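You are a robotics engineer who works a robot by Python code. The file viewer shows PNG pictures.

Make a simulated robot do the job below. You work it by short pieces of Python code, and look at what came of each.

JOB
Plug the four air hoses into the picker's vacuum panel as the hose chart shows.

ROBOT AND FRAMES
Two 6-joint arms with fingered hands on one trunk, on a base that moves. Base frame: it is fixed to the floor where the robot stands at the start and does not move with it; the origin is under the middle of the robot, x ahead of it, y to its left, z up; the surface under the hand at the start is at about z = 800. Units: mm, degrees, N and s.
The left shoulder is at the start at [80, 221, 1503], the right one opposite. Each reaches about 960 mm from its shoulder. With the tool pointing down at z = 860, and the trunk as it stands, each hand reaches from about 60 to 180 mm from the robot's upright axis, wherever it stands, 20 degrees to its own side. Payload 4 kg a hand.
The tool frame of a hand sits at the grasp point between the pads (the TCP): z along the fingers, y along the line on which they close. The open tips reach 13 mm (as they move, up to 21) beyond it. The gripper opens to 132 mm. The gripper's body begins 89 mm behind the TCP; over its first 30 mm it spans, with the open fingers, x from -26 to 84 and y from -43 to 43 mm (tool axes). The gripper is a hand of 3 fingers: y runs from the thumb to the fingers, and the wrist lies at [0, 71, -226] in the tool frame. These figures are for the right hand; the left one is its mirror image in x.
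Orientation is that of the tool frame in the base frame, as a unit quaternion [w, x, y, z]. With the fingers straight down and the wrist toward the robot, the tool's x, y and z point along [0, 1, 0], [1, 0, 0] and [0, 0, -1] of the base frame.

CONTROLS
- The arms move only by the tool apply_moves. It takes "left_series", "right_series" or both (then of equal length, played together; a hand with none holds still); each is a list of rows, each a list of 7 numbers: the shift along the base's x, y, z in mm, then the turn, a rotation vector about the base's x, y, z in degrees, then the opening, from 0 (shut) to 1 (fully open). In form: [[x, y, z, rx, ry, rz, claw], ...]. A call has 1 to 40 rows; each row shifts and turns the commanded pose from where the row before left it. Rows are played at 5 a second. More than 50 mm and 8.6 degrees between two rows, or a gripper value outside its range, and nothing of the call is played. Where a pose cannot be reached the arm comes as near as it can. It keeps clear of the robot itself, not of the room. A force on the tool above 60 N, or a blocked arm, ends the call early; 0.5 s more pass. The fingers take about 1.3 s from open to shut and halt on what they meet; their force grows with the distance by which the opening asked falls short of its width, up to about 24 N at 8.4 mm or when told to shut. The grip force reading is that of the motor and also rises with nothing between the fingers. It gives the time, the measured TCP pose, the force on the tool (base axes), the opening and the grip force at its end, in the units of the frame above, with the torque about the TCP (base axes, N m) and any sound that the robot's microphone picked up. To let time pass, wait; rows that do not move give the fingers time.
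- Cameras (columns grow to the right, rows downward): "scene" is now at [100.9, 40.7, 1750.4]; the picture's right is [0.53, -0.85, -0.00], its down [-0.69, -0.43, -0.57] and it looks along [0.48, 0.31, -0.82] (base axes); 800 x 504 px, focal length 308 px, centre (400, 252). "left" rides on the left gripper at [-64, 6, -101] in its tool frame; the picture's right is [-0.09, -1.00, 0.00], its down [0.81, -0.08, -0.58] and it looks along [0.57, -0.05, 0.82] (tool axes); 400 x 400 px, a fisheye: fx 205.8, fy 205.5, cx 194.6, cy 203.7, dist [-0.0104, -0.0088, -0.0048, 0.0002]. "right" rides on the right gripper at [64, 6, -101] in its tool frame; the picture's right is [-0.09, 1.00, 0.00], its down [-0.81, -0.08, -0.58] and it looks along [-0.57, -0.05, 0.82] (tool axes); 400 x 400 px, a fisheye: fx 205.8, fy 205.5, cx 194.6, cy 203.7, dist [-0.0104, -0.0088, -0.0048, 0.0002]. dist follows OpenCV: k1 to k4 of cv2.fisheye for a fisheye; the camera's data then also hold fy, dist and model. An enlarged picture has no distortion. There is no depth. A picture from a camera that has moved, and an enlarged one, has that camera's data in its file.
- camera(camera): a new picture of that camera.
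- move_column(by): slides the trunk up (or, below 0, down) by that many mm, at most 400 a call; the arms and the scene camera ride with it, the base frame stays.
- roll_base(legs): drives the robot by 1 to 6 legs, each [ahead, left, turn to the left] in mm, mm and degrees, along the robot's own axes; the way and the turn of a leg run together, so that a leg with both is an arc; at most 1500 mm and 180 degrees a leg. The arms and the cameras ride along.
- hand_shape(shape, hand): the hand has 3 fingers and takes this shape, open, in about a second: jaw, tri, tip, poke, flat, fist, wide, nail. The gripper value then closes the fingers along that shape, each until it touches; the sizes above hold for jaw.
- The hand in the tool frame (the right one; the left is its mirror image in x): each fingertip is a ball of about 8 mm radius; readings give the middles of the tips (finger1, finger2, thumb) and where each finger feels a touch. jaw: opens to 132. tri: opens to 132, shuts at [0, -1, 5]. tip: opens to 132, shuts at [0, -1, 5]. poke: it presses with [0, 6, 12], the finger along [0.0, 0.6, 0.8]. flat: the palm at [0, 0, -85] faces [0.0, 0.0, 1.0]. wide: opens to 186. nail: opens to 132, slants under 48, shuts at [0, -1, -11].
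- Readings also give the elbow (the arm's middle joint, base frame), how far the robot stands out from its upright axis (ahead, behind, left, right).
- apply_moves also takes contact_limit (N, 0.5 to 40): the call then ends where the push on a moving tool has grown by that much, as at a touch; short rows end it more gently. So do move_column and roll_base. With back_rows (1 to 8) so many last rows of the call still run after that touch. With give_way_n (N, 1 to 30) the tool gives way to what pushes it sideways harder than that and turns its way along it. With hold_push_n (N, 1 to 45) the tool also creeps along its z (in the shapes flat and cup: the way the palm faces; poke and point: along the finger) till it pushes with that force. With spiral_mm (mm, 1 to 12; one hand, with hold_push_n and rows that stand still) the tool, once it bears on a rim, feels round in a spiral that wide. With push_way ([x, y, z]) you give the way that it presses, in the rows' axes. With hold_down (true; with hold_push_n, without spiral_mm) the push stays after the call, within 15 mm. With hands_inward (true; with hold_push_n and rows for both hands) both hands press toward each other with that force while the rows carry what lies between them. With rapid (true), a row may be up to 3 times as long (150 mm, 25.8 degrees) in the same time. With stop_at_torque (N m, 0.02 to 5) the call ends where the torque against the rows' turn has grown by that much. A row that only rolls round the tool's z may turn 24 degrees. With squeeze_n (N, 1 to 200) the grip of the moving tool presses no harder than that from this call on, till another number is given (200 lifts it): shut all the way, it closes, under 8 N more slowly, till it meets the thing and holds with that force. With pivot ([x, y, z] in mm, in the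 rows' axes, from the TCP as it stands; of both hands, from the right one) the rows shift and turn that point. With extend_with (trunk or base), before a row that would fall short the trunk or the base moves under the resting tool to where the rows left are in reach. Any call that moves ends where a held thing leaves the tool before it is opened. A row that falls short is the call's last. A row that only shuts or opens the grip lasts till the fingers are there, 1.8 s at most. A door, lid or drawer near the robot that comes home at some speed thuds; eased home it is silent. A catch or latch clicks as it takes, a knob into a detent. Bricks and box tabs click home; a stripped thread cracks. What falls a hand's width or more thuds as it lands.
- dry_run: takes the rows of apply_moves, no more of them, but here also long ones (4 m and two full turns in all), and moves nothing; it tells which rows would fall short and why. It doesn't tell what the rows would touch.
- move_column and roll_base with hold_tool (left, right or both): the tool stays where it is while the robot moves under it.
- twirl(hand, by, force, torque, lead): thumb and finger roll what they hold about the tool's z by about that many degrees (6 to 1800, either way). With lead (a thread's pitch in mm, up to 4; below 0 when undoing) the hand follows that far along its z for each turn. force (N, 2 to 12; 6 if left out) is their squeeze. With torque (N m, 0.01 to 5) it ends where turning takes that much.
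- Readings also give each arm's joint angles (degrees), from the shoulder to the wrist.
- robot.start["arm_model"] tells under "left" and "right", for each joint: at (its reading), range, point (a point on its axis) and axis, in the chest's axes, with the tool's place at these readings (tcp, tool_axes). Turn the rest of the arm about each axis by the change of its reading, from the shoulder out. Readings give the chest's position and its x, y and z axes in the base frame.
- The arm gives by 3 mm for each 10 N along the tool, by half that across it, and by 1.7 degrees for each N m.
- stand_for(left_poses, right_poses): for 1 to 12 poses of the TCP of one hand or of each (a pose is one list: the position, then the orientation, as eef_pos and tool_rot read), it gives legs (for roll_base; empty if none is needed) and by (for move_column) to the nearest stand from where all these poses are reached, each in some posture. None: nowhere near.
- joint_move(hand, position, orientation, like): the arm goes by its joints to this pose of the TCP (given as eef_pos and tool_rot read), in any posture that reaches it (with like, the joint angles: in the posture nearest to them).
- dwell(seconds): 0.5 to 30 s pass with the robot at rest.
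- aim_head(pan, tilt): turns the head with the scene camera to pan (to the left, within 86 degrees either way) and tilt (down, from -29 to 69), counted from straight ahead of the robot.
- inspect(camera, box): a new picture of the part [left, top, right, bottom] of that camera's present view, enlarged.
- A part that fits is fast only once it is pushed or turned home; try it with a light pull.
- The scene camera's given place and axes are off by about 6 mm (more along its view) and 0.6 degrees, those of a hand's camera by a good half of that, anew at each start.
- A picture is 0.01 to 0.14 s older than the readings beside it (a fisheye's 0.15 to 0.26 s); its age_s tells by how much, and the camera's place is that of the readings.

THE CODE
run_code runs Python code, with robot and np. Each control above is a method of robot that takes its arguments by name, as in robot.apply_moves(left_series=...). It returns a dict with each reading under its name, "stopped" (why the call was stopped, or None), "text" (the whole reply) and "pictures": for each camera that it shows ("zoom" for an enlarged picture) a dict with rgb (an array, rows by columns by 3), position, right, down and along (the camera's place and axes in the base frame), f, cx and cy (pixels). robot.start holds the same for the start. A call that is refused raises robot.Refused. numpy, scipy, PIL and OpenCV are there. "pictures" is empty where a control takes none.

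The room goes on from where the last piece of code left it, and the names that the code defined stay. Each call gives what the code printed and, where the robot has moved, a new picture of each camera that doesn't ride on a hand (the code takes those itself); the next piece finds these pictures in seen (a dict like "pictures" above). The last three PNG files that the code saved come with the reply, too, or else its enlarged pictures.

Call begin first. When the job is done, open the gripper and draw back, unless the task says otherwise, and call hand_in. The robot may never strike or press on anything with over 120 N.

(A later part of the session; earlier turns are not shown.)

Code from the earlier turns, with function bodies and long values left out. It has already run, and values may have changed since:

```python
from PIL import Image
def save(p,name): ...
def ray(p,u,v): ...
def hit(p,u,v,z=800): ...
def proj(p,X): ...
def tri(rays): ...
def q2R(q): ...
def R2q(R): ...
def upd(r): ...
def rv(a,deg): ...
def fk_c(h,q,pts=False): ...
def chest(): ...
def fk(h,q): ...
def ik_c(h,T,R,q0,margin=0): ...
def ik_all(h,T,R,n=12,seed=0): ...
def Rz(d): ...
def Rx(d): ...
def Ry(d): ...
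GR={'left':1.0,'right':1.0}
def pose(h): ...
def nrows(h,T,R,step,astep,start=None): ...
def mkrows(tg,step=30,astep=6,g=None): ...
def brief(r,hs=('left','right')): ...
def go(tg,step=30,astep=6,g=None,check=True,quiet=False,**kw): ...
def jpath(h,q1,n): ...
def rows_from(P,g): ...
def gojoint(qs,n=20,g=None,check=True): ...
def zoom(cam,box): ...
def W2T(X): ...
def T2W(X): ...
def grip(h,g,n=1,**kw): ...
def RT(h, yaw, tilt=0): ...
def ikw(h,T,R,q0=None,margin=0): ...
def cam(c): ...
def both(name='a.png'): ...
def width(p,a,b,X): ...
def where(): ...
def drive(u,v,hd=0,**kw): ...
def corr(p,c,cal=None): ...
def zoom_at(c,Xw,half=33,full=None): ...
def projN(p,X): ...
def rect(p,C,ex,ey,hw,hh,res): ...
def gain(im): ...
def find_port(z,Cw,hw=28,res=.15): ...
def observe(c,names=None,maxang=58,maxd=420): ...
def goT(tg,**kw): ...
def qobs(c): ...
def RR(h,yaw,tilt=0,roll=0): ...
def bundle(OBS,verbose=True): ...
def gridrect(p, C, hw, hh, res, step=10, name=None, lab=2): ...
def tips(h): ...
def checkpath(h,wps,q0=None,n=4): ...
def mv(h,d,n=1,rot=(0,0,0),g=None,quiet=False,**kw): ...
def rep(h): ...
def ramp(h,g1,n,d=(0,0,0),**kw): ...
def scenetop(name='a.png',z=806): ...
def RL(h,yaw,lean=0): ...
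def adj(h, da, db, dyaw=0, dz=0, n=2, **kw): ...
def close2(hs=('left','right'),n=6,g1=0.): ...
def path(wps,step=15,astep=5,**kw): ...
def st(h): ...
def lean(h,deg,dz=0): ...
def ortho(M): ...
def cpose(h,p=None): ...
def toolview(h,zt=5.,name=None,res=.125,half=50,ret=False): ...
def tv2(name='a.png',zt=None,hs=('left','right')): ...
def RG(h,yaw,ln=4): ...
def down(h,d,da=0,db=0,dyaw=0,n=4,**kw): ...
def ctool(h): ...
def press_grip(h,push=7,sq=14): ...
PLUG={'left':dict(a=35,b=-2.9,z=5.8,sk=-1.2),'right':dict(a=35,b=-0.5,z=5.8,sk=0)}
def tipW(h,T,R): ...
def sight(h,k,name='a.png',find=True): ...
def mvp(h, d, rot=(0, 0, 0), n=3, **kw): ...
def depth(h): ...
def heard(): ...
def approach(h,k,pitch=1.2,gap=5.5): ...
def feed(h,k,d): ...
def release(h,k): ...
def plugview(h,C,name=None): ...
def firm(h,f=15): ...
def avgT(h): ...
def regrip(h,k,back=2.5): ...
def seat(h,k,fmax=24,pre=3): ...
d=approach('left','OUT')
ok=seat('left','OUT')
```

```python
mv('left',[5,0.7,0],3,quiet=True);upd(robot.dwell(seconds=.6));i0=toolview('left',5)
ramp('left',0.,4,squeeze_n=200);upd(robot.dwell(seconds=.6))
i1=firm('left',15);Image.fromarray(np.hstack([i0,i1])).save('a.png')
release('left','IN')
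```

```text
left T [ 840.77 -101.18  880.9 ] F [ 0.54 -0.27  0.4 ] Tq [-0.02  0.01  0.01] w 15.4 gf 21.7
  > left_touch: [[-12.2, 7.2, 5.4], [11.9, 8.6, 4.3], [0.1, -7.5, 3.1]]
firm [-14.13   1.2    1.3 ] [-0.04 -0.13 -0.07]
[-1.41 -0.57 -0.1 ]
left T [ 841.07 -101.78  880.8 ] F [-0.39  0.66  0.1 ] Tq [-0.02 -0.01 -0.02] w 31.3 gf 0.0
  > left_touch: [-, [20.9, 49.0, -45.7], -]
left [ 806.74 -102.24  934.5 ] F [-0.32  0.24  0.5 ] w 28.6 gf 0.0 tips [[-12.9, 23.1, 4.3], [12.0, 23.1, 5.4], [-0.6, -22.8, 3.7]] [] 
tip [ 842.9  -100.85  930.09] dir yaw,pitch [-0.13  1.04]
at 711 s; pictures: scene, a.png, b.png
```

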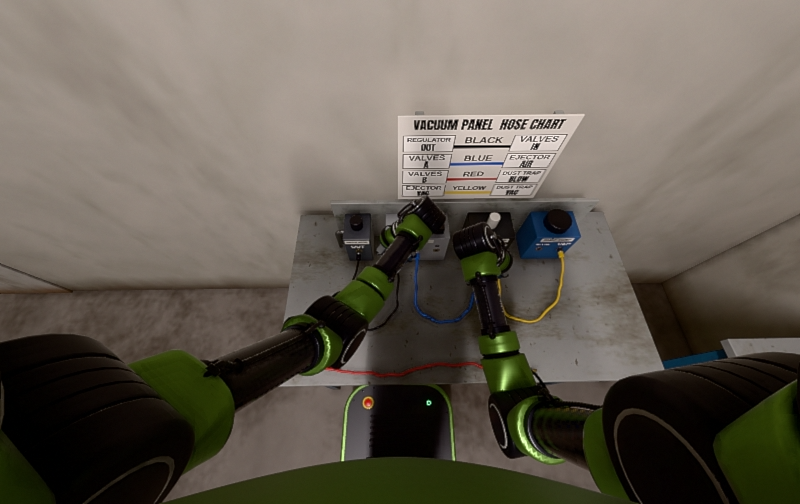

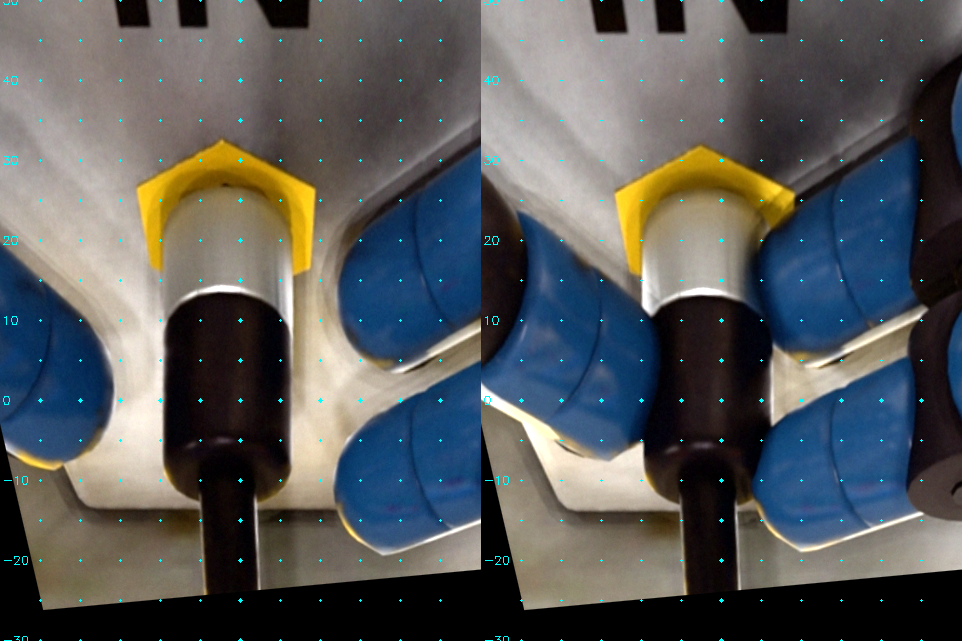

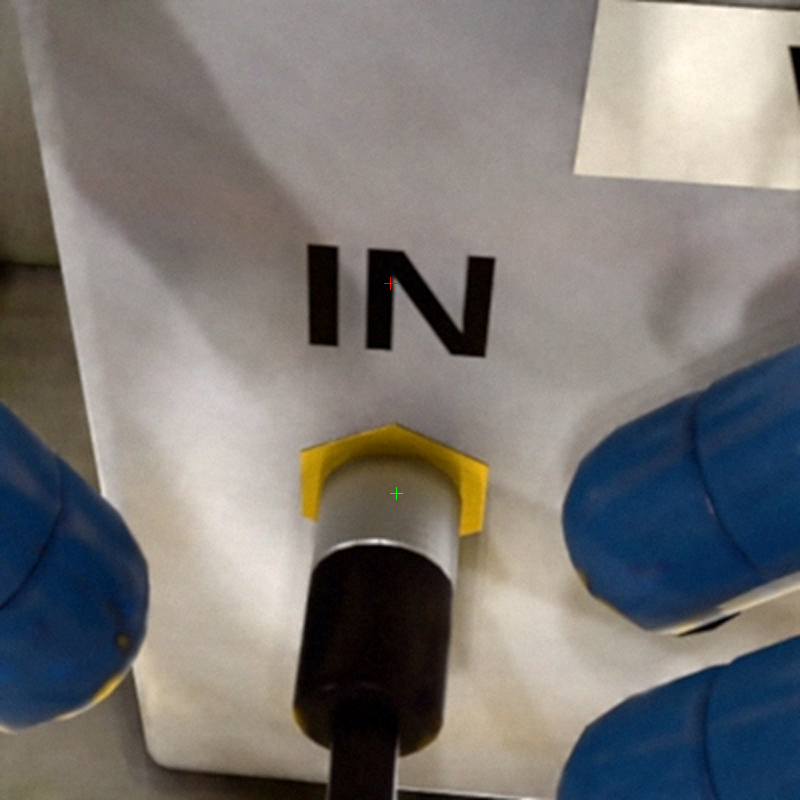

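```python
path([{'left':([700,210,930],RL('left',-85,0)),'right':([690,-420,935],RL('right',85,0))}],step=25)
r=upd(robot.move_column(by=40));print(r['trunk travel left (down, up)'])
drive(75,-152)
path([{'left':([500,165,875],RL('left',-45,3)),'right':([484,-468,875],RL('right',45,3))}],step=15)
upd(robot.dwell(seconds=.6))
Image.fromarray(np.hstack([plugview('left',[506,178]),plugview('right',[489,-485])])).save('a.png');zz=scenetop('b.png')
```

```text
left [699.13 211.56 929.6 ] F [ 0.22  0.46 -0.3 ] 28.6 0.1 [  5.  -6. 101. -40. -95. -92.]
right [ 688.15 -417.4   934.  ] F [-0.82  0.23  0.6 ] 31.1 0.0 [  3.  -6. 102. -40. -95. -93.]
[-833.0, 7.0]
robot (array([  69.63, -157.24]), -0.7999999999999972) None [494.77 158.19 969.  ] [ 483.75 -470.99  973.8 ]
left [497.54 165.34 874.3 ] F [-0.55 -0.59  0.5 ] 28.6 0.0 [   8.    3.   76.  -31. -101.  -52.]
right [ 482.14 -468.45  876.4 ] F [-0.11  0.7  -0.5 ] 31.1 0.0 [   6.    1.   79.  -31. -102.  -51.]
at 722 s; pictures: scene, a.png, b.png
```

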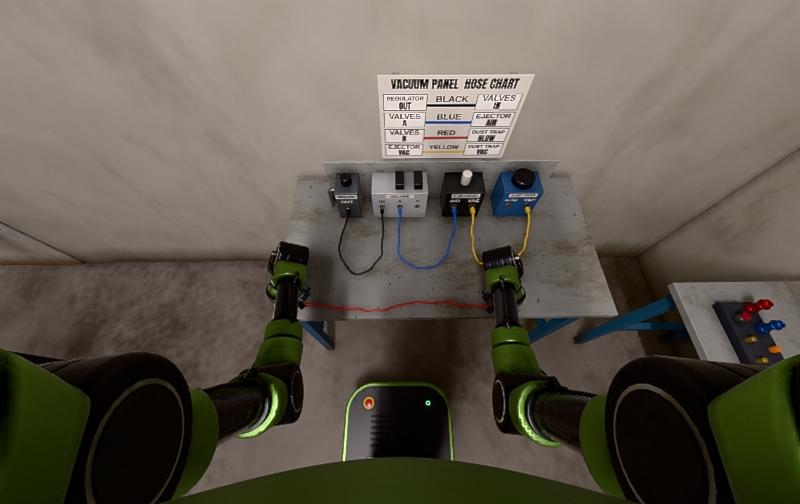

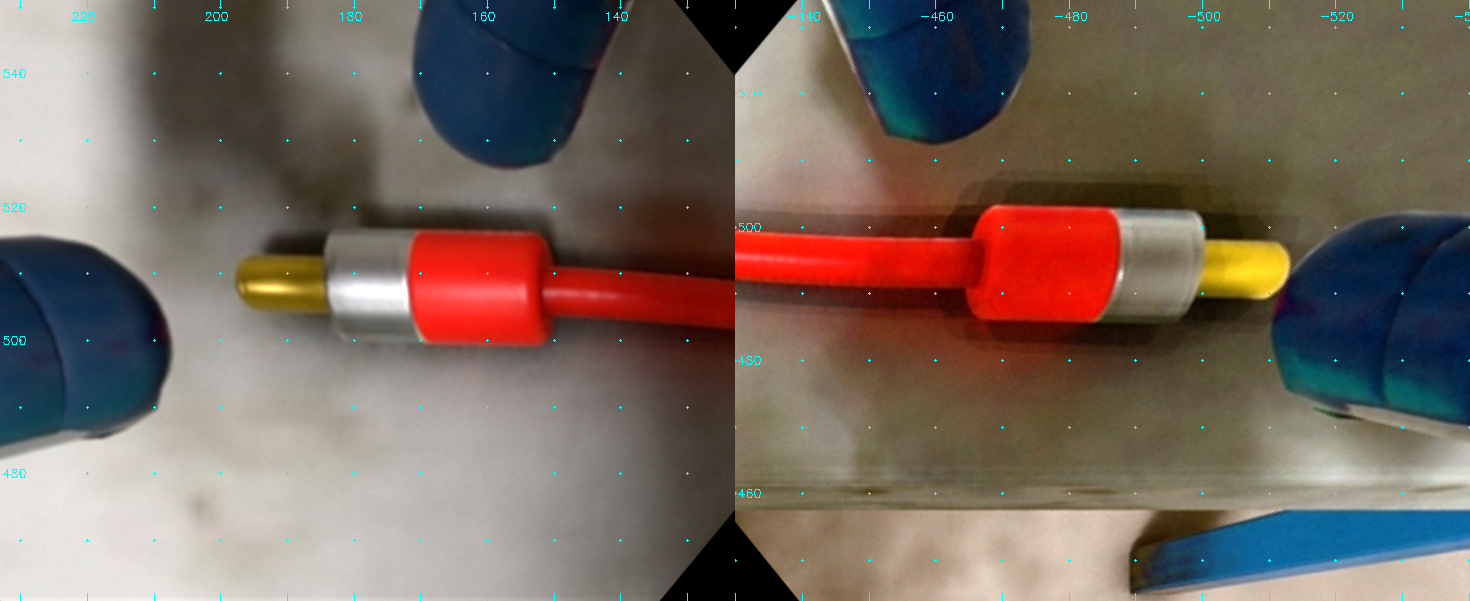

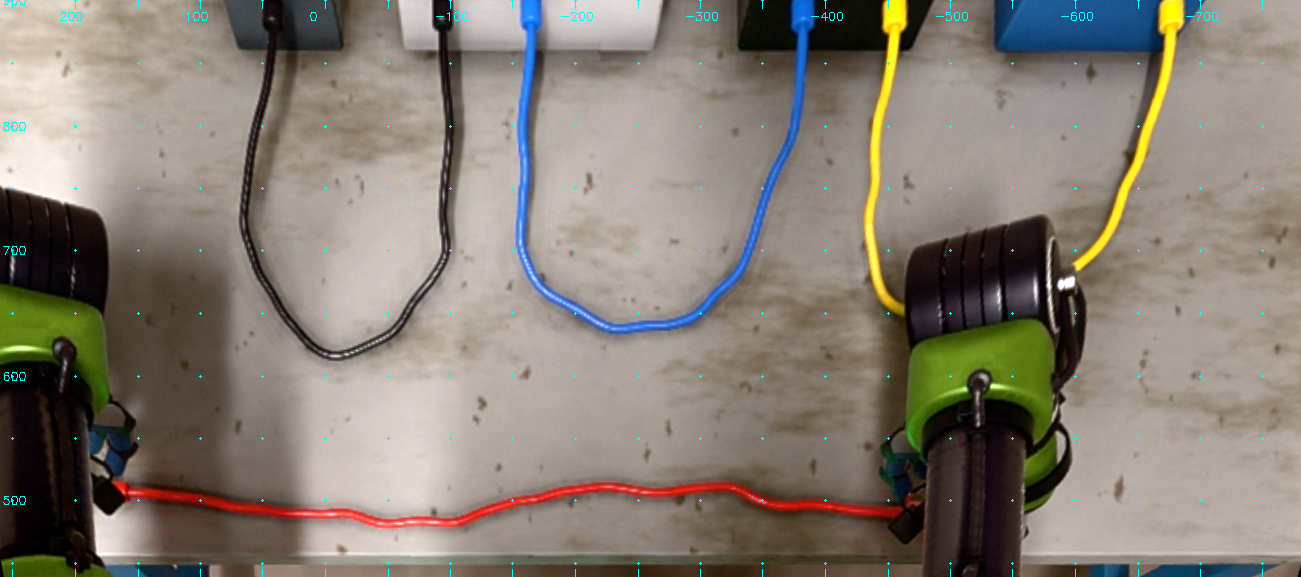

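```python
goT({'left':([509.3,161,832],RG('left',-1.2,-1)),'right':([494.8,-478.3,832],RG('right',-1.2,-1))},step=10,astep=4,g={'left':.24,'right':.24},quiet=True)
down('left',13);down('right',13);upd(robot.dwell(seconds=.6));tv2('a.png');ctool('left');ctool('right')
```

```text
left camT [511.31 159.1  820.4 ] z axis [-0.99  0.01] yaw -1.1851125190094034
right camT [ 493.97 -478.63  820.16] z axis [-1.09  0.09] yaw -1.2737729645305296
at 728 s; pictures: scene, a.png
```

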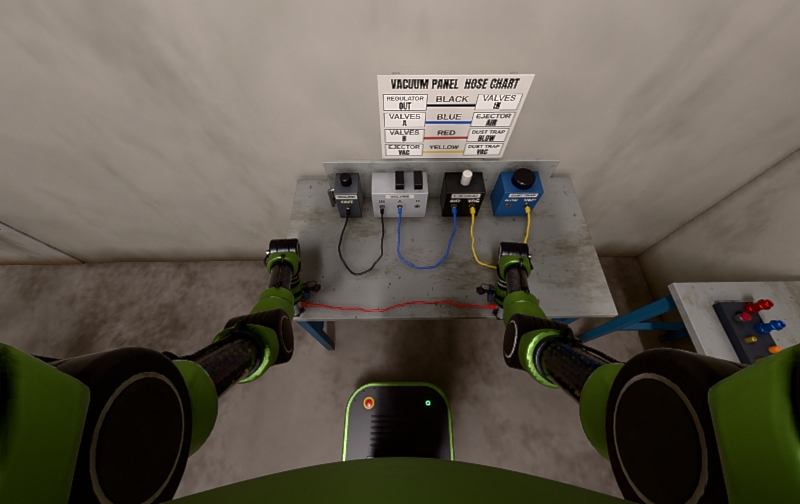

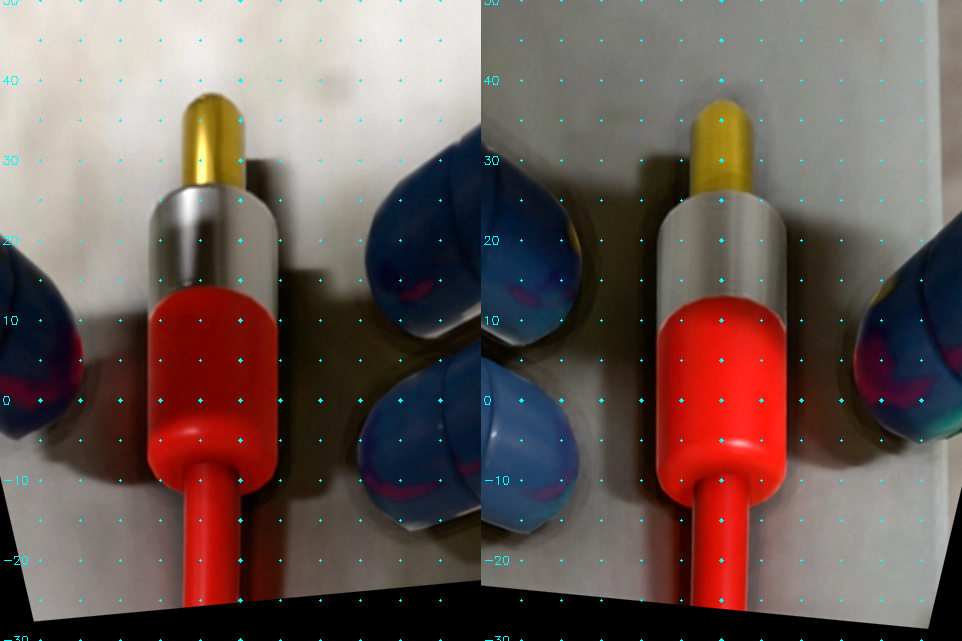

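```python
down('left',2,1.2,-1.5,n=2);down('right',2,0.2,0.7,n=2);upd(robot.dwell(seconds=.6));tv2('a.png')
press_grip('left');press_grip('right')
mv('left',[0,0,12],4,quiet=True);mv('right',[0,0,12],4,quiet=True);upd(robot.dwell(seconds=2));st('left');st('right');tv2('b.png',zt=5)
```

```text
left T [509.16 161.39 818.5 ] F [-0.54 -0.23  0.4 ] Tq [-0.01 -0.02 -0.01] w 19.1 gf 0.1
left [508.11 162.16 814.4 ] F [-0.89 -1.21  4.8 ] w 19.0 gf 0.0 tips [[-11.8, 16.8, 6.1], [12.3, 16.4, 5.5], [-0.1, -18.9, 4.2]] ['left_touch: [[-12.9, 16.0, 13.6], [10.9, 16.5, 14.1], [-2.0, -20.2, 14.3]]'] 
left [508.75 162.19 814.  ] F [1.04 0.23 3.6 ] w 13.6 gf 14.2 tips [[-12.5, 14.1, 4.6], [12.4, 13.6, 5.1], [0.2, -13.8, 3.6]] ['left_touch: [[-11.9, 8.7, 7.5], [10.6, 9.0, 7.8], [-0.1, -8.2, 5.0]]'] 
left camT [510.62 159.5  813.26] z axis [-0.86  0.07] yaw -1.1620054665541946
right T [ 494.38 -479.67  815.6 ] F [ 0.8   0.41 -0.7 ] Tq [-0.   -0.04 -0.01] w 19.4 gf 0.0
  > left_touch: [[-12.1, 8.7, 7.3], [11.0, 9.2, 7.8], [-0.7, -7.3, 5.5]]
right [ 495.03 -478.78  815.  ] F [-1.06  0.41  6.  ] w 18.7 gf 0.1 tips [[12.0, 16.5, 5.1], [-12.0, 18.0, 4.8], [0.4, -18.4, 3.5]] ['right_touch: [[12.3, 15.6, 13.5], [-11.0, 17.2, 14.0], [2.0, -19.6, 15.2]]'] 
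right [ 495.4  -478.44  814.9 ] F [1.03 0.73 5.4 ] w 11.4 gf 14.0 tips [[12.0, 14.1, 4.6], [-11.9, 14.9, 5.4], [-0.2, -13.1, 4.1]] ['right_touch: [[12.5, 9.9, 9.2], [-11.5, 9.8, 6.8], [-0.5, -6.6, 5.5]]'] 
right camT [ 494.86 -478.61  816.05] z axis [-0.76  0.05] yaw -1.1688136842368686
left [509.04 161.73 823.  ] F [-0.04  0.28  0.4 ] w 13.5 gf 14.0 tips [[-11.6, 12.7, 5.2], [12.1, 13.3, 4.6], [0.2, -13.8, 3.6]] ['left_touch: [[-11.2, 7.5, 5.5], [12.5, 8.7, 5.3], [0.5, -7.6, 4.4]]'] 
right [ 493.5  -478.16  823.6 ] F [ 0.42 -0.44  0.2 ] w 11.6 gf 13.9 tips [[12.0, 14.1, 4.6], [-12.0, 14.4, 4.8], [-0.2, -13.1, 4.1]] ['right_touch: [[10.2, 7.9, 4.9], [-12.2, 8.1, 5.8], [0.0, -7.1, 5.0]]']
at 744 s; pictures: scene, a.png, b.png
```

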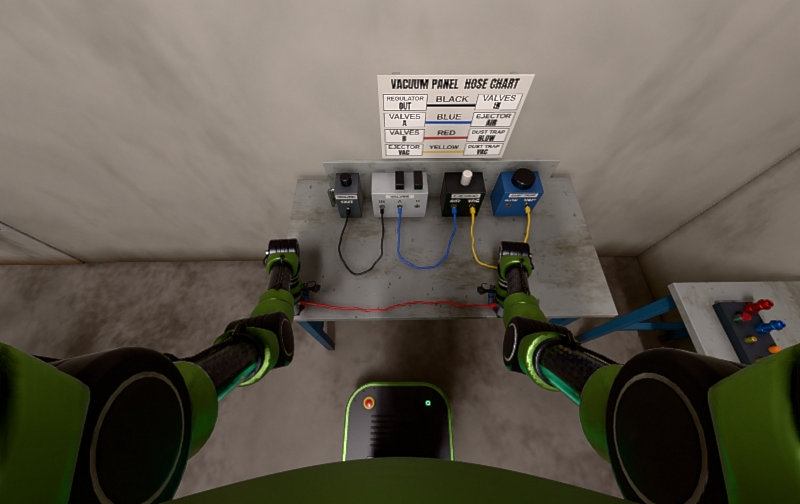

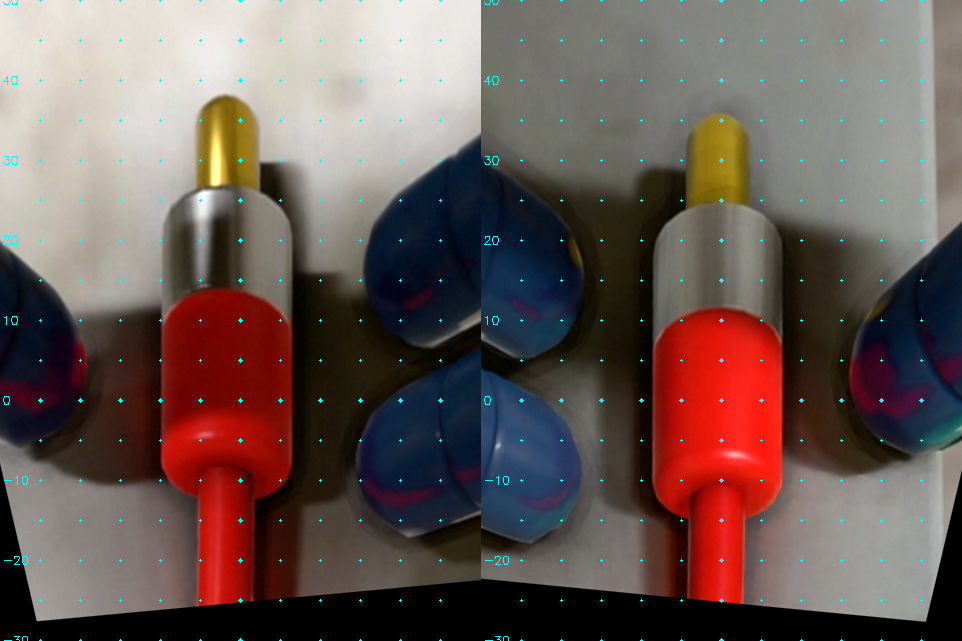

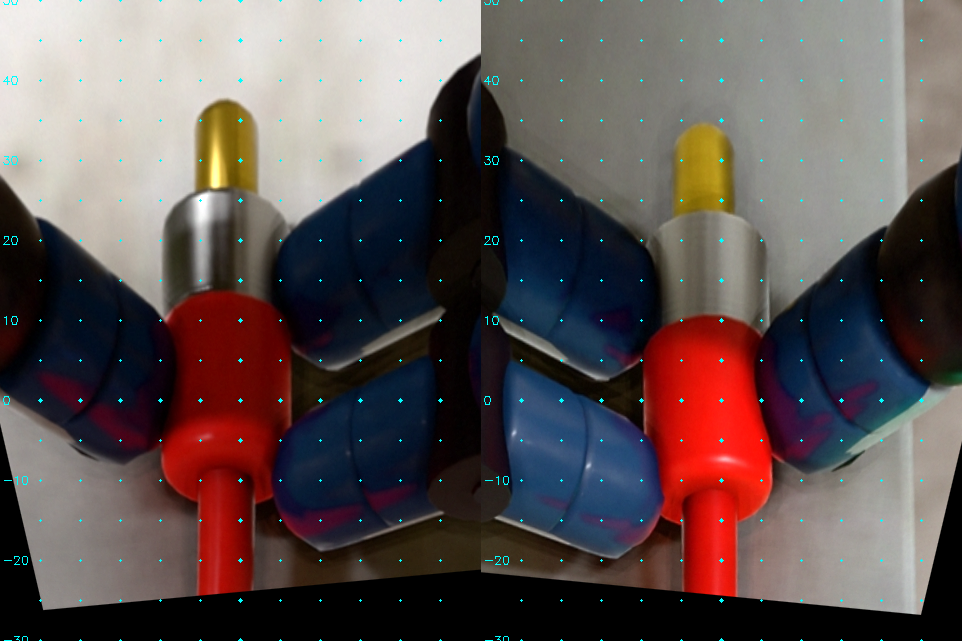

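```python
PLUG['left']=dict(a=37.3,b=-1.7,z=5.6,sk=0);PLUG['right']=dict(a=34.5,b=-2.1,z=5.9,sk=-0.8)
path([{'left':([520,155,860],RL('left',-6,10)),'right':([512,-473,860],RL('right',5,10))},
      {'left':([560,135,935],RL('left',-22,22)),'right':([560,-452,935],RL('right',22,22))},
      {'left':([585,95,1005],RL('left',-55,19)),'right':([585,-410,1005],RL('right',55,19))},
      {'left':([585,45,1050],RL('left',-90,6)),'right':([585,-360,1050],RL('right',90,6))}],step=12,astep=4)
upd(robot.dwell(seconds=.6));st('left');st('right')
drive(75,-400)
upd(robot.dwell(seconds=.6));st('left');st('right');tv2('a.png',zt=5)
```

```text
left [519.48 153.81 860.9 ] F [-0.09  0.56  0.  ] 13.5 14.4 [  13.    6.   70.  -10. -106.  -18.]
right [ 513.06 -474.16  859.7 ] F [-0.13 -1.02  0.3 ] 11.6 13.5 [  12.    6.   70.  -10. -105.  -18.]
left [560.24 135.66 935.2 ] F [-0.32  0.24  0.5 ] 13.1 14.2 [   7.    0.   90.  -16. -104.  -28.]
right [ 560.86 -451.82  936.6 ] F [-1.14 -0.03 -0.5 ] 11.6 13.9 [   6.    2.   89.  -16. -104.  -28.]
left [ 585.     95.38 1006.6 ] F [-0.62  0.33 -0.5 ] 13.1 13.8 [  -3.    2.   99.  -33. -107.  -53.]
right [ 583.04 -409.3  1003.7 ] F [-0.12 -0.16  0.6 ] 11.6 13.6 [  -4.    3.   98.  -33. -107.  -54.]
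left [ 584.52   44.74 1047.9 ] F [1.08 0.45 0.3 ] 13.1 14.4 [ -12.    6.  101.  -43. -106.  -88.]
right [ 584.94 -360.94 1050.5 ] F [-0.52  0.13 -0.6 ] 10.9 14.0 [ -12.    7.  100.  -42. -106.  -89.]
left [ 584.62   45.04 1048.1 ] F [0.47 1.14 0.5 ] w 13.1 gf 14.0 tips [[-12.3, 13.3, 3.8], [11.9, 13.1, 4.2], [0.2, -13.9, 4.0]] ['left_touch: [[-10.6, 6.5, 5.3], [11.3, 6.9, 5.0], [0.1, -8.5, 5.1]]'] 
right [ 584.74 -361.04 1050.4 ] F [-0.08  0.06 -0.4 ] w 10.9 gf 13.9 tips [[12.0, 14.1, 4.6], [-12.0, 14.4, 4.8], [-0.2, -13.1, 4.1]] ['right_touch: [[11.0, 8.1, 5.9], [-11.4, 8.1, 6.7], [-0.8, -6.7, 6.2]]'] 
robot (array([  69.87, -394.9 ]), -0.7999999999999972) None [ 591.16 -198.25 1049.3 ] [ 589.78 -602.48 1048.7 ]
left [ 590.24 -195.96 1051.  ] F [-1.24 -0.33 -0.3 ] w 13.1 gf 14.0 tips [[-12.3, 13.3, 3.8], [11.9, 13.1, 4.2], [0.2, -13.9, 4.0]] ['left_touch: [[-11.5, 6.6, 4.9], [10.7, 7.3, 4.7], [0.2, -7.5, 5.0]]'] 
right [ 591.36 -600.17 1049.2 ] F [-0.02  0.14 -0.6 ] w 10.9 gf 13.6 tips [[12.0, 14.1, 4.6], [-12.0, 14.4, 4.8], [-0.2, -13.1, 4.1]] ['right_touch: [[11.1, 8.0, 6.5], [-12.4, 8.6, 5.9], [1.0, -7.1, 6.0]]']
at 757 s; pictures: scene, a.png
```

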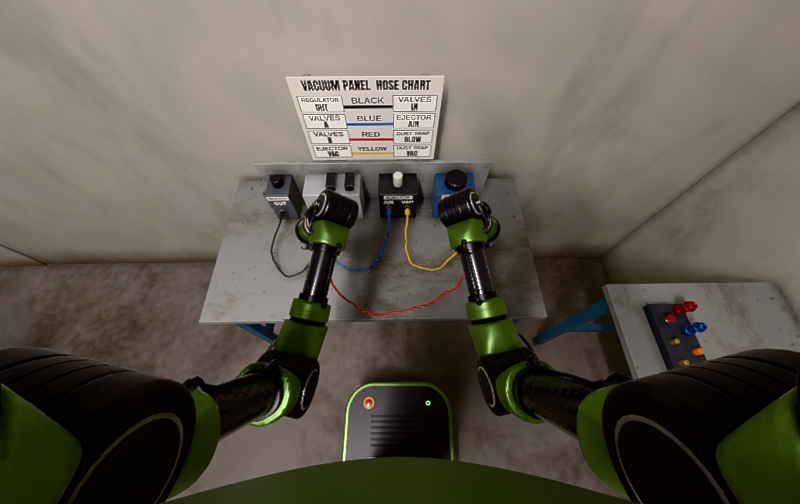

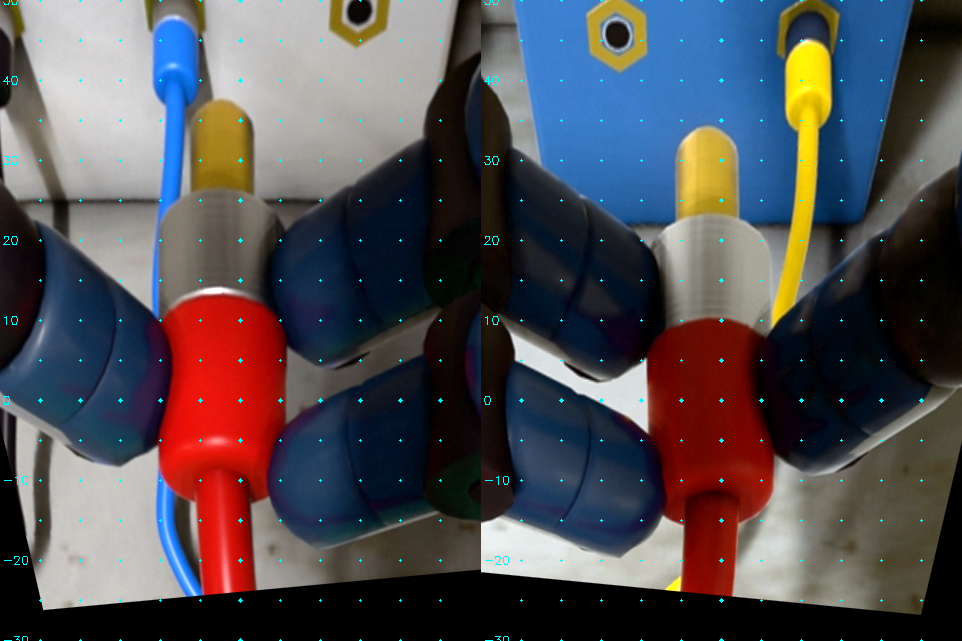

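```python
drive(265,-400)
path([{'left':([790,-231,900],RL('left',-90,0)),'right':([797,-572,883.5],RL('right',90,0))}],step=15)
upd(robot.dwell(seconds=.7));st('right');tv2('c.png',zt=5)
PLUG['right'].update(a=35,b=-1.8,z=6.6,sk=-0.7);PLUG['left'].update(b=-2.2,sk=0)
d=approach('right','BLOW');feed('right','BLOW',d)
```

```text
robot (array([ 272.28, -401.27]), -1.0999999999999943) None [ 788.12 -203.09 1047.9 ] [ 788.09 -606.83 1049.  ]
left [ 789.49 -230.28  900.5 ] F [-0.05 -0.58  0.2 ] 13.2 14.5 [-15.  12.  69. -38. -92. -72.]
right [ 796.41 -571.87  882.8 ] F [0.46 0.28 0.  ] 11.8 14.0 [-16.  16.  61. -38. -89. -70.]
right [ 796.27 -571.89  883.1 ] F [ 0.24 -0.18 -0.2 ] w 11.8 gf 13.6 tips [[12.1, 13.3, 4.9], [-12.0, 14.4, 4.8], [-0.2, -14.0, 4.3]] ['right_touch: [[11.5, 7.1, 5.6], [-12.2, 7.8, 6.7], [0.6, -7.2, 5.0]]'] 
tip [ 830.32 -568.3   877.95] dir yaw,pitch [ 0.68 -0.09]
port seen [ 861.5  -570.33  876.34] vs map [0.   1.8  0.57] score 0.7 dia 8.87 port-tip [31.19 -2.03 -1.61]
tip [ 853.32 -571.84  875.53] dir yaw,pitch [0.2  1.21]
port seen [ 861.5  -572.11  874.33] vs map [ 0.    0.03 -1.44] score 0.63 dia 9.0 port-tip [ 8.18 -0.26 -1.2 ]
tip [ 855.04 -572.98  873.85] dir yaw,pitch [0.12 1.  ]
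port seen [ 861.5  -572.73  875.05] vs map [ 0.   -0.6  -0.72] score 0.63 dia 8.85 port-tip [6.46 0.25 1.2 ]
tip [ 855.06 -572.6   875.9 ] dir yaw,pitch [0.14 1.13]
port seen [ 861.5  -572.45  876.03] vs map [ 0.   -0.31  0.25] score 0.62 dia 8.87 port-tip [6.44 0.16 0.13]
fed [ 867.01 -570.49  875.41] [-0.96 -1.65 -0.7 ] None
tip [ 867.01 -570.49  875.41] dir yaw,pitch [0.08 1.02]
at 772 s; pictures: scene, c.png, a.png, b.png
```

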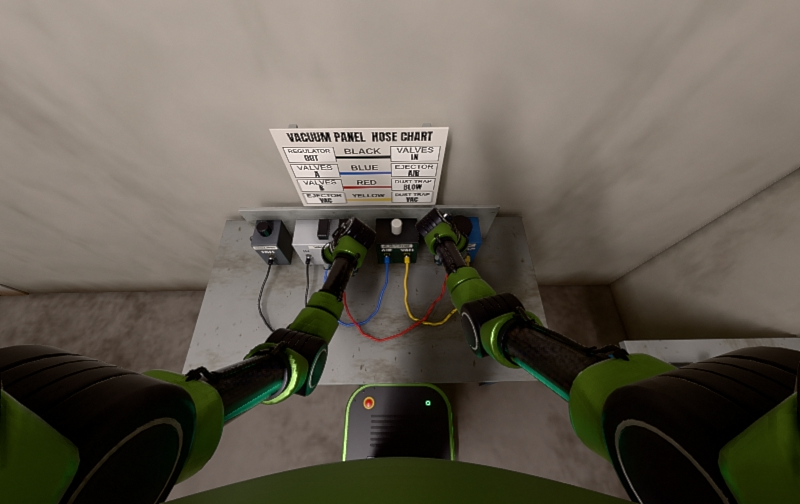

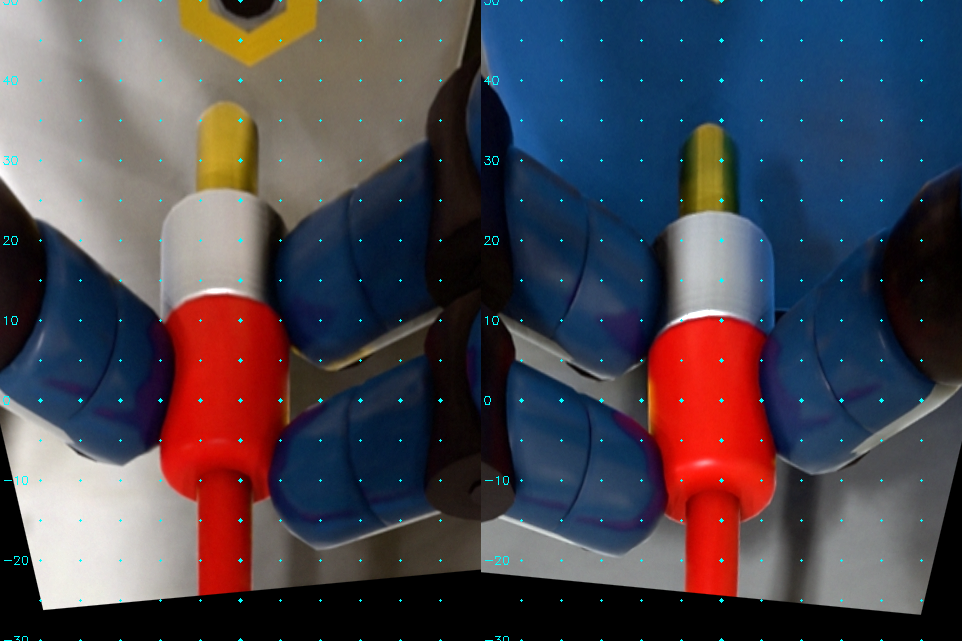

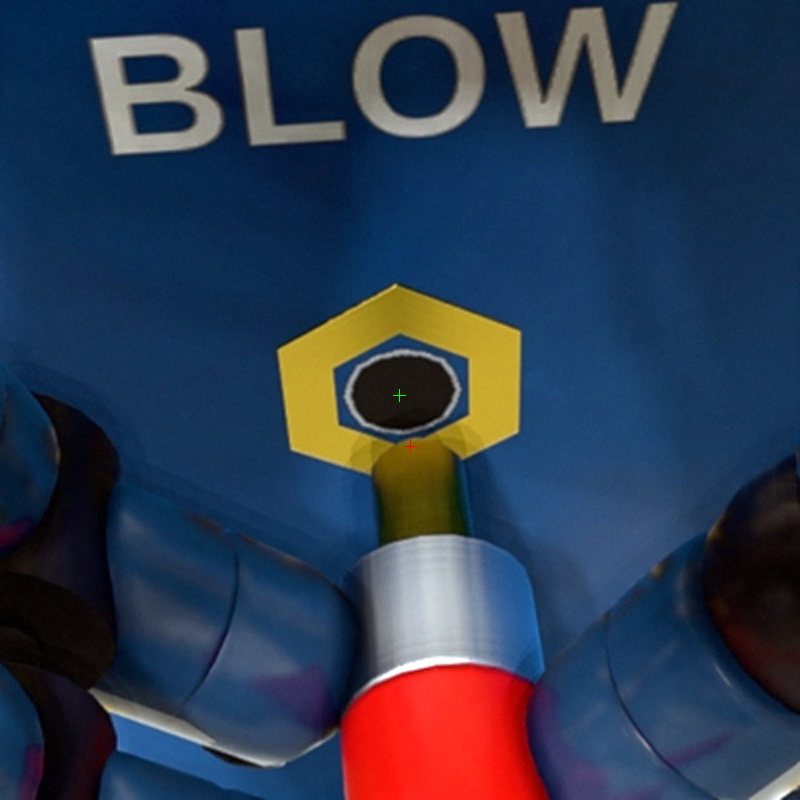

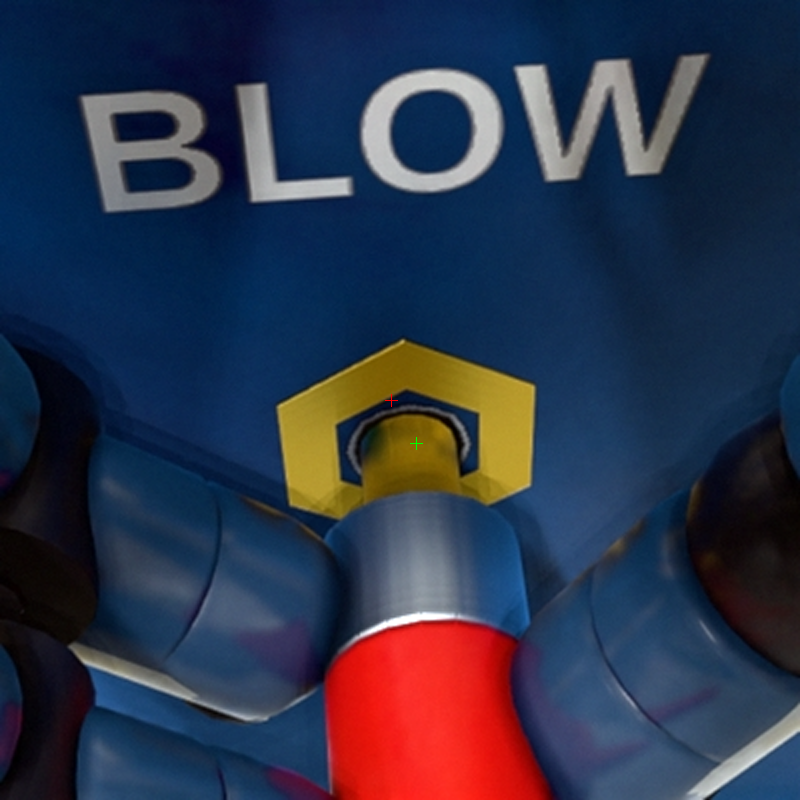

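```python
mv('right',[0,-0.6,0],1,quiet=True)
ok=seat('right','BLOW',pre=4);print(ok)
if ok: Image.fromarray(firm('right',14)).save('c.png')
```

```text
0 [ 873.72 -573.79  874.66] [-3.32  1.16 -0.5 ] [0.02 0.02 0.05] [] 
1 [ 871.84 -571.84  876.14] [-4.32  1.34 -1.07] [-0.    0.03  0.01] [] 
2 [ 872.92 -572.49  875.1 ] [-6.19  0.96  0.06] [ 0.04 -0.02  0.02] [] 
3 [ 874.14 -572.42  876.69] [-8.16  1.29 -0.25] [0.01 0.05 0.02] [] 
4 [ 875.91 -571.8   875.42] [-9.83  0.58  0.02] [-0.    0.03  0.02] [] 
5 [ 876.29 -571.88  874.96] [-11.55   0.95   1.55] [-0.03  0.04  0.08] [] 
6 [ 876.86 -571.85  873.56] [-13.14   0.37   1.28] [0.01 0.03 0.07] [] 
7 [ 876.65 -571.73  874.17] [-15.57  -0.03   0.53] [-0.04 -0.08  0.17] [] 
8 [ 877.86 -571.45  874.72] [-18.38   1.21   2.87] [-0.02 -0.22  0.29] [] 
False
at 786 s; pictures: scene, a.png
```

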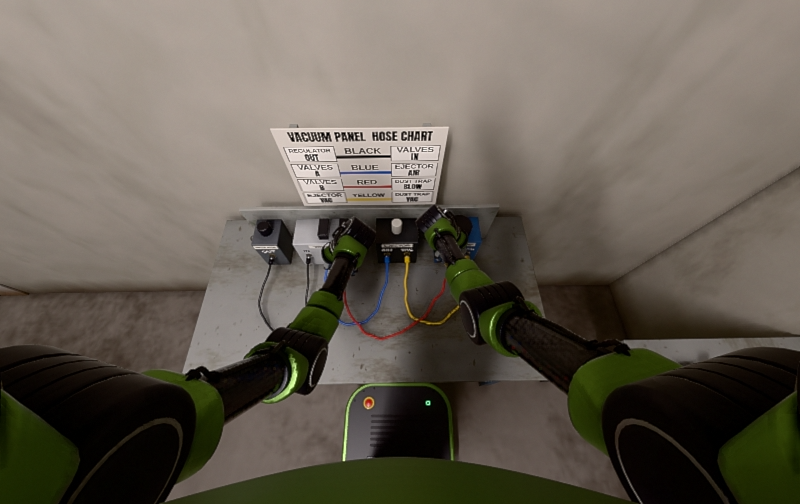

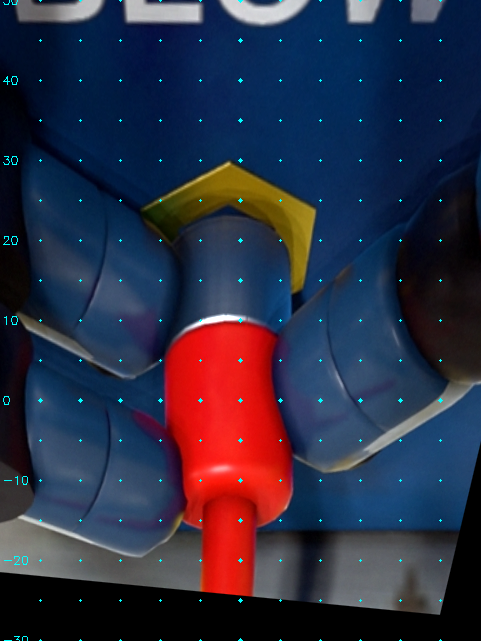

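```python
regrip('right','BLOW',3);
```

```text
[ 0.59  0.81 -2.1 ]
right T [ 841.25 -574.16  881.1 ] F [-1.06 -0.09  0.2 ] Tq [0.   0.   0.06] w 22.5 gf 0.0
  > left_touch: [[-10.9, 7.4, 5.1], [11.3, 6.6, 4.9], [-0.1, -8.7, 4.9]]
  > right_touch: [-, [-20.4, 35.9, -11.8], -]
err [ 0.82  0.51 -1.57] [-0.33 -0.62  0.4 ]
err [-1.1   0.16 -0.1 ] [ 0.27 -0.82  0.2 ]
err [-0.28 -0.46 -0.5 ] [-0.53 -0.73 -0.2 ]
at 795 s; pictures: scene, a.png
```

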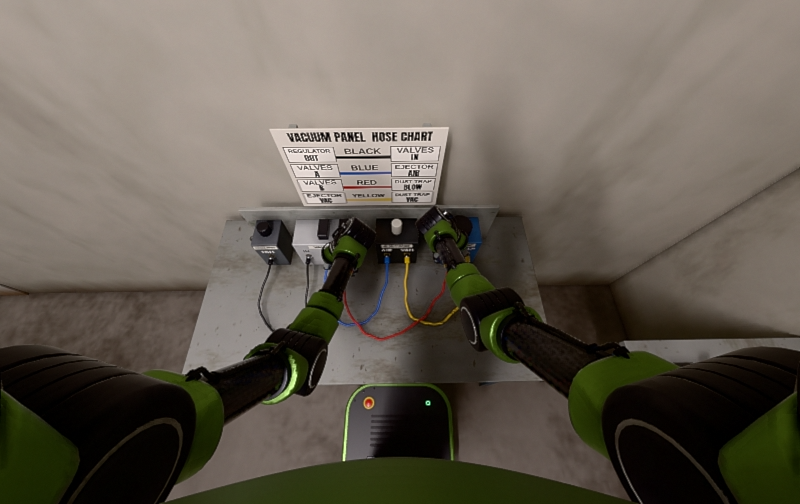

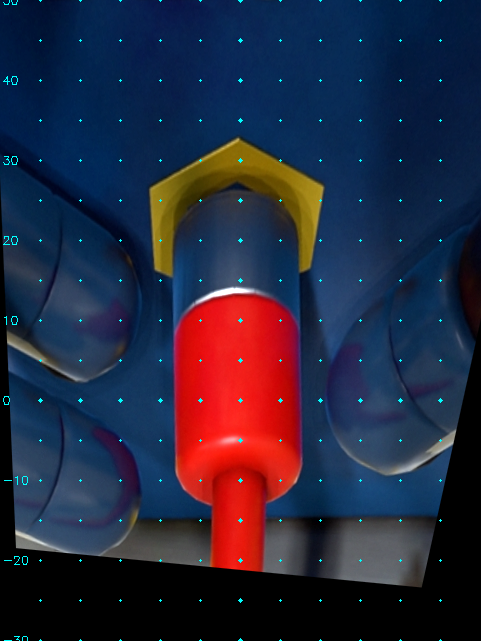

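```python
mv('right',[-0.8,-0.4,-0.3],1,quiet=True)
ramp('right',0.,4,squeeze_n=14);upd(robot.dwell(seconds=.6));PLUG['right'].update(a=37.5,z=5)
ok=seat('right','BLOW',pre=0);print(ok)
if ok: Image.fromarray(firm('right',15)).save('c.png')
```

```text
right T [ 839.55 -574.28  881.3 ] F [ 0.08  0.44 -0.4 ] Tq [-0.01  0.01  0.04] w 15.0 gf 9.3
  > left_touch: [[-11.2, 7.0, 5.2], [11.2, 7.2, 5.1], [-0.2, -8.4, 4.9]]
  > right_touch: [[8.8, 7.8, 5.0], [-11.6, 8.2, 4.7], [0.3, -8.3, 5.7]]
0 [ 876.6  -571.58  876.31] [-4.55 -0.02  0.53] [0.01 0.01 0.03] [] 
1 [ 876.65 -571.54  876.62] [-4.7   0.19  0.12] [0.02 0.05 0.01] [] 
2 [ 876.83 -571.56  876.32] [-6.84  0.49  0.5 ] [0.01 0.04 0.  ] [] 
3 [ 876.79 -573.33  876.31] [-9.42  0.64  1.43] [-0.05  0.02  0.05] [] 
4 [ 879.19 -572.18  875.86] [-10.42   0.61   0.6 ] [-0.03  0.01  0.03] ['heard: snap'] 
pull [ 877.23 -571.21  877.55] [-1.64  2.32  0.1 ] []
pull [ 877.17 -571.03  877.6 ] [-1.6   0.18 -0.3 ] []
pull [ 876.41 -571.34  876.65] [ 4.63  0.57 -0.4 ] []
pull [ 876.42 -571.45  876.7 ] [ 4.77  0.59 -0.3 ] []
pull [ 876.72 -571.18  877.98] [5.43 0.97 0.9 ] []
pull [ 875.28 -570.94  877.73] [7.18 2.17 1.2 ] []
True
firm [-13.97   2.94   4.5 ] [ 0.04 -0.02  0.13]
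[-3.77  1.28  2.1 ]
at 819 s; pictures: scene, a.png, c.png
```

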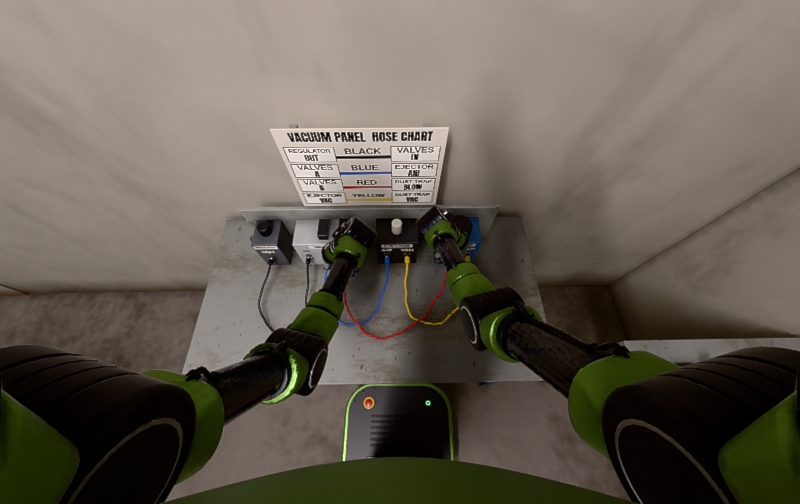

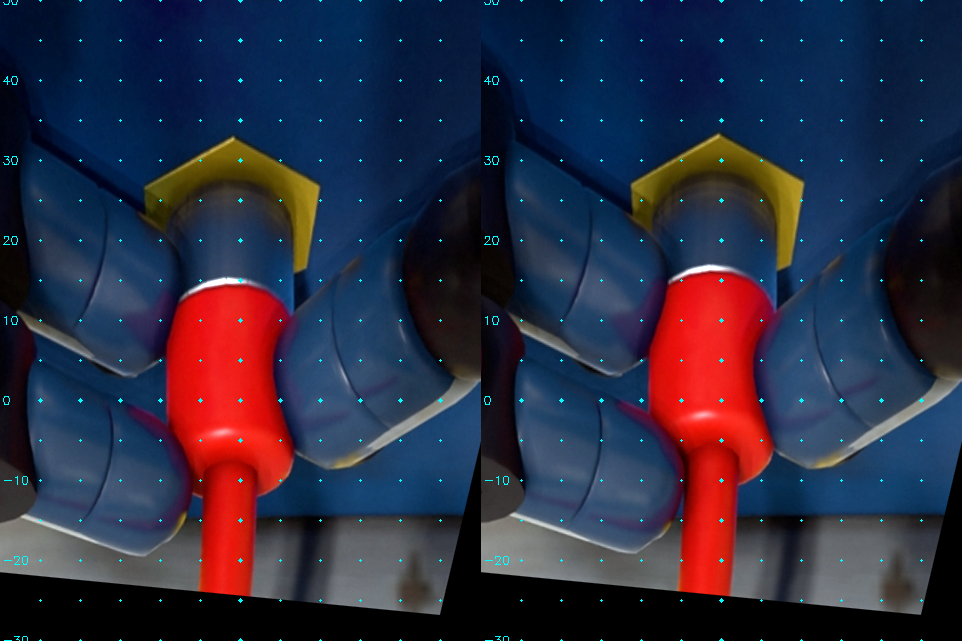

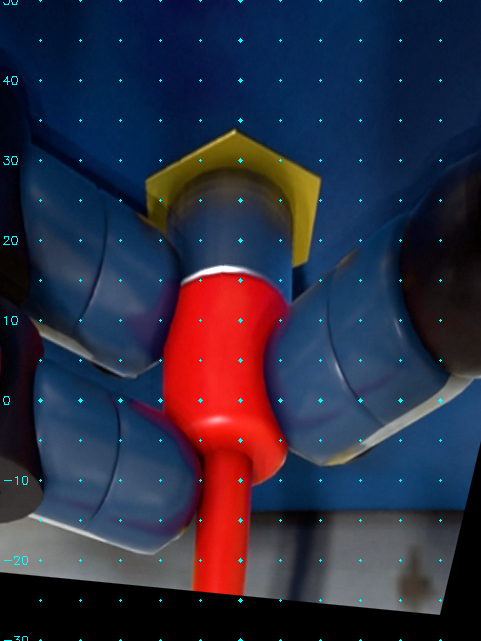

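```python
release('right','BLOW')
import shutil;shutil.copy('b.png','c.png')
path([{'right':([720,-680,965],RL('right',90,0))}],step=25)
path([{'left':([797,-231,882],RL('left',-90,0))}],step=10)
upd(robot.dwell(seconds=.7));st('left')
PLUG['left'].update(a=37.2,b=-1.7,sk=0.3)
d=approach('left','B');feed('left','B',d)
```

```text
right T [ 840.51 -572.13  881.3 ] F [ 0.94  0.43 -0.2 ] Tq [-0.02  0.01 -0.01] w 29.2 gf 0.1
  > left_touch: [[-11.1, 6.7, 5.1], [12.5, 7.3, 4.9], [0.1, -8.0, 4.8]]
right [ 807.47 -574.54  936.4 ] F [-1.14 -0.03  0.2 ] w 29.2 gf 0.1 tips [[11.8, 22.6, 4.7], [-11.7, 22.6, 4.7], [-0.1, -24.7, 3.6]] [] 
tip [ 843.43 -572.81  930.76] dir yaw,pitch [-0.26  1.25]
right [ 720.56 -677.83  965.3 ] F [-0.24  0.18  0.8 ] 29.2 0.0 [ -3.  -2.  96. -40. -94. -91.]
left [ 794.89 -230.03  882.1 ] F [ 0.05 -0.78 -0.1 ] 12.4 14.4 [-14.  15.  62. -38. -90. -70.]
left [ 795.35 -230.74  881.  ] F [-0.44 -0.42 -0.4 ] w 12.4 gf 13.9 tips [[-11.8, 12.8, 4.0], [11.6, 12.6, 4.7], [0.2, -13.9, 4.0]] ['left_touch: [[-11.1, 6.5, 4.9], [12.2, 6.6, 5.0], [0.2, -8.9, 5.1]]'] 
tip [ 832.44 -228.49  875.96] dir yaw,pitch [ 0.01 -0.46]
port seen [ 861.83 -229.89  876.57] vs map [0.   0.78 0.8 ] score 0.74 dia 8.97 port-tip [29.4  -1.39  0.61]
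tip [ 856.78 -230.81  877.72] dir yaw,pitch [0.05 1.19]
port seen [ 861.83 -231.04  877.78] vs map [ 0.   -0.37  2.01] score 0.68 dia 9.08 port-tip [ 5.06 -0.23  0.06]
fed [ 869.99 -230.07  874.3 ] [-3.15 -1.41  0.7 ] None
tip [ 869.99 -230.07  874.3 ] dir yaw,pitch [0.06 1.12]
at 835 s; pictures: scene, c.png, a.png, b.png
```

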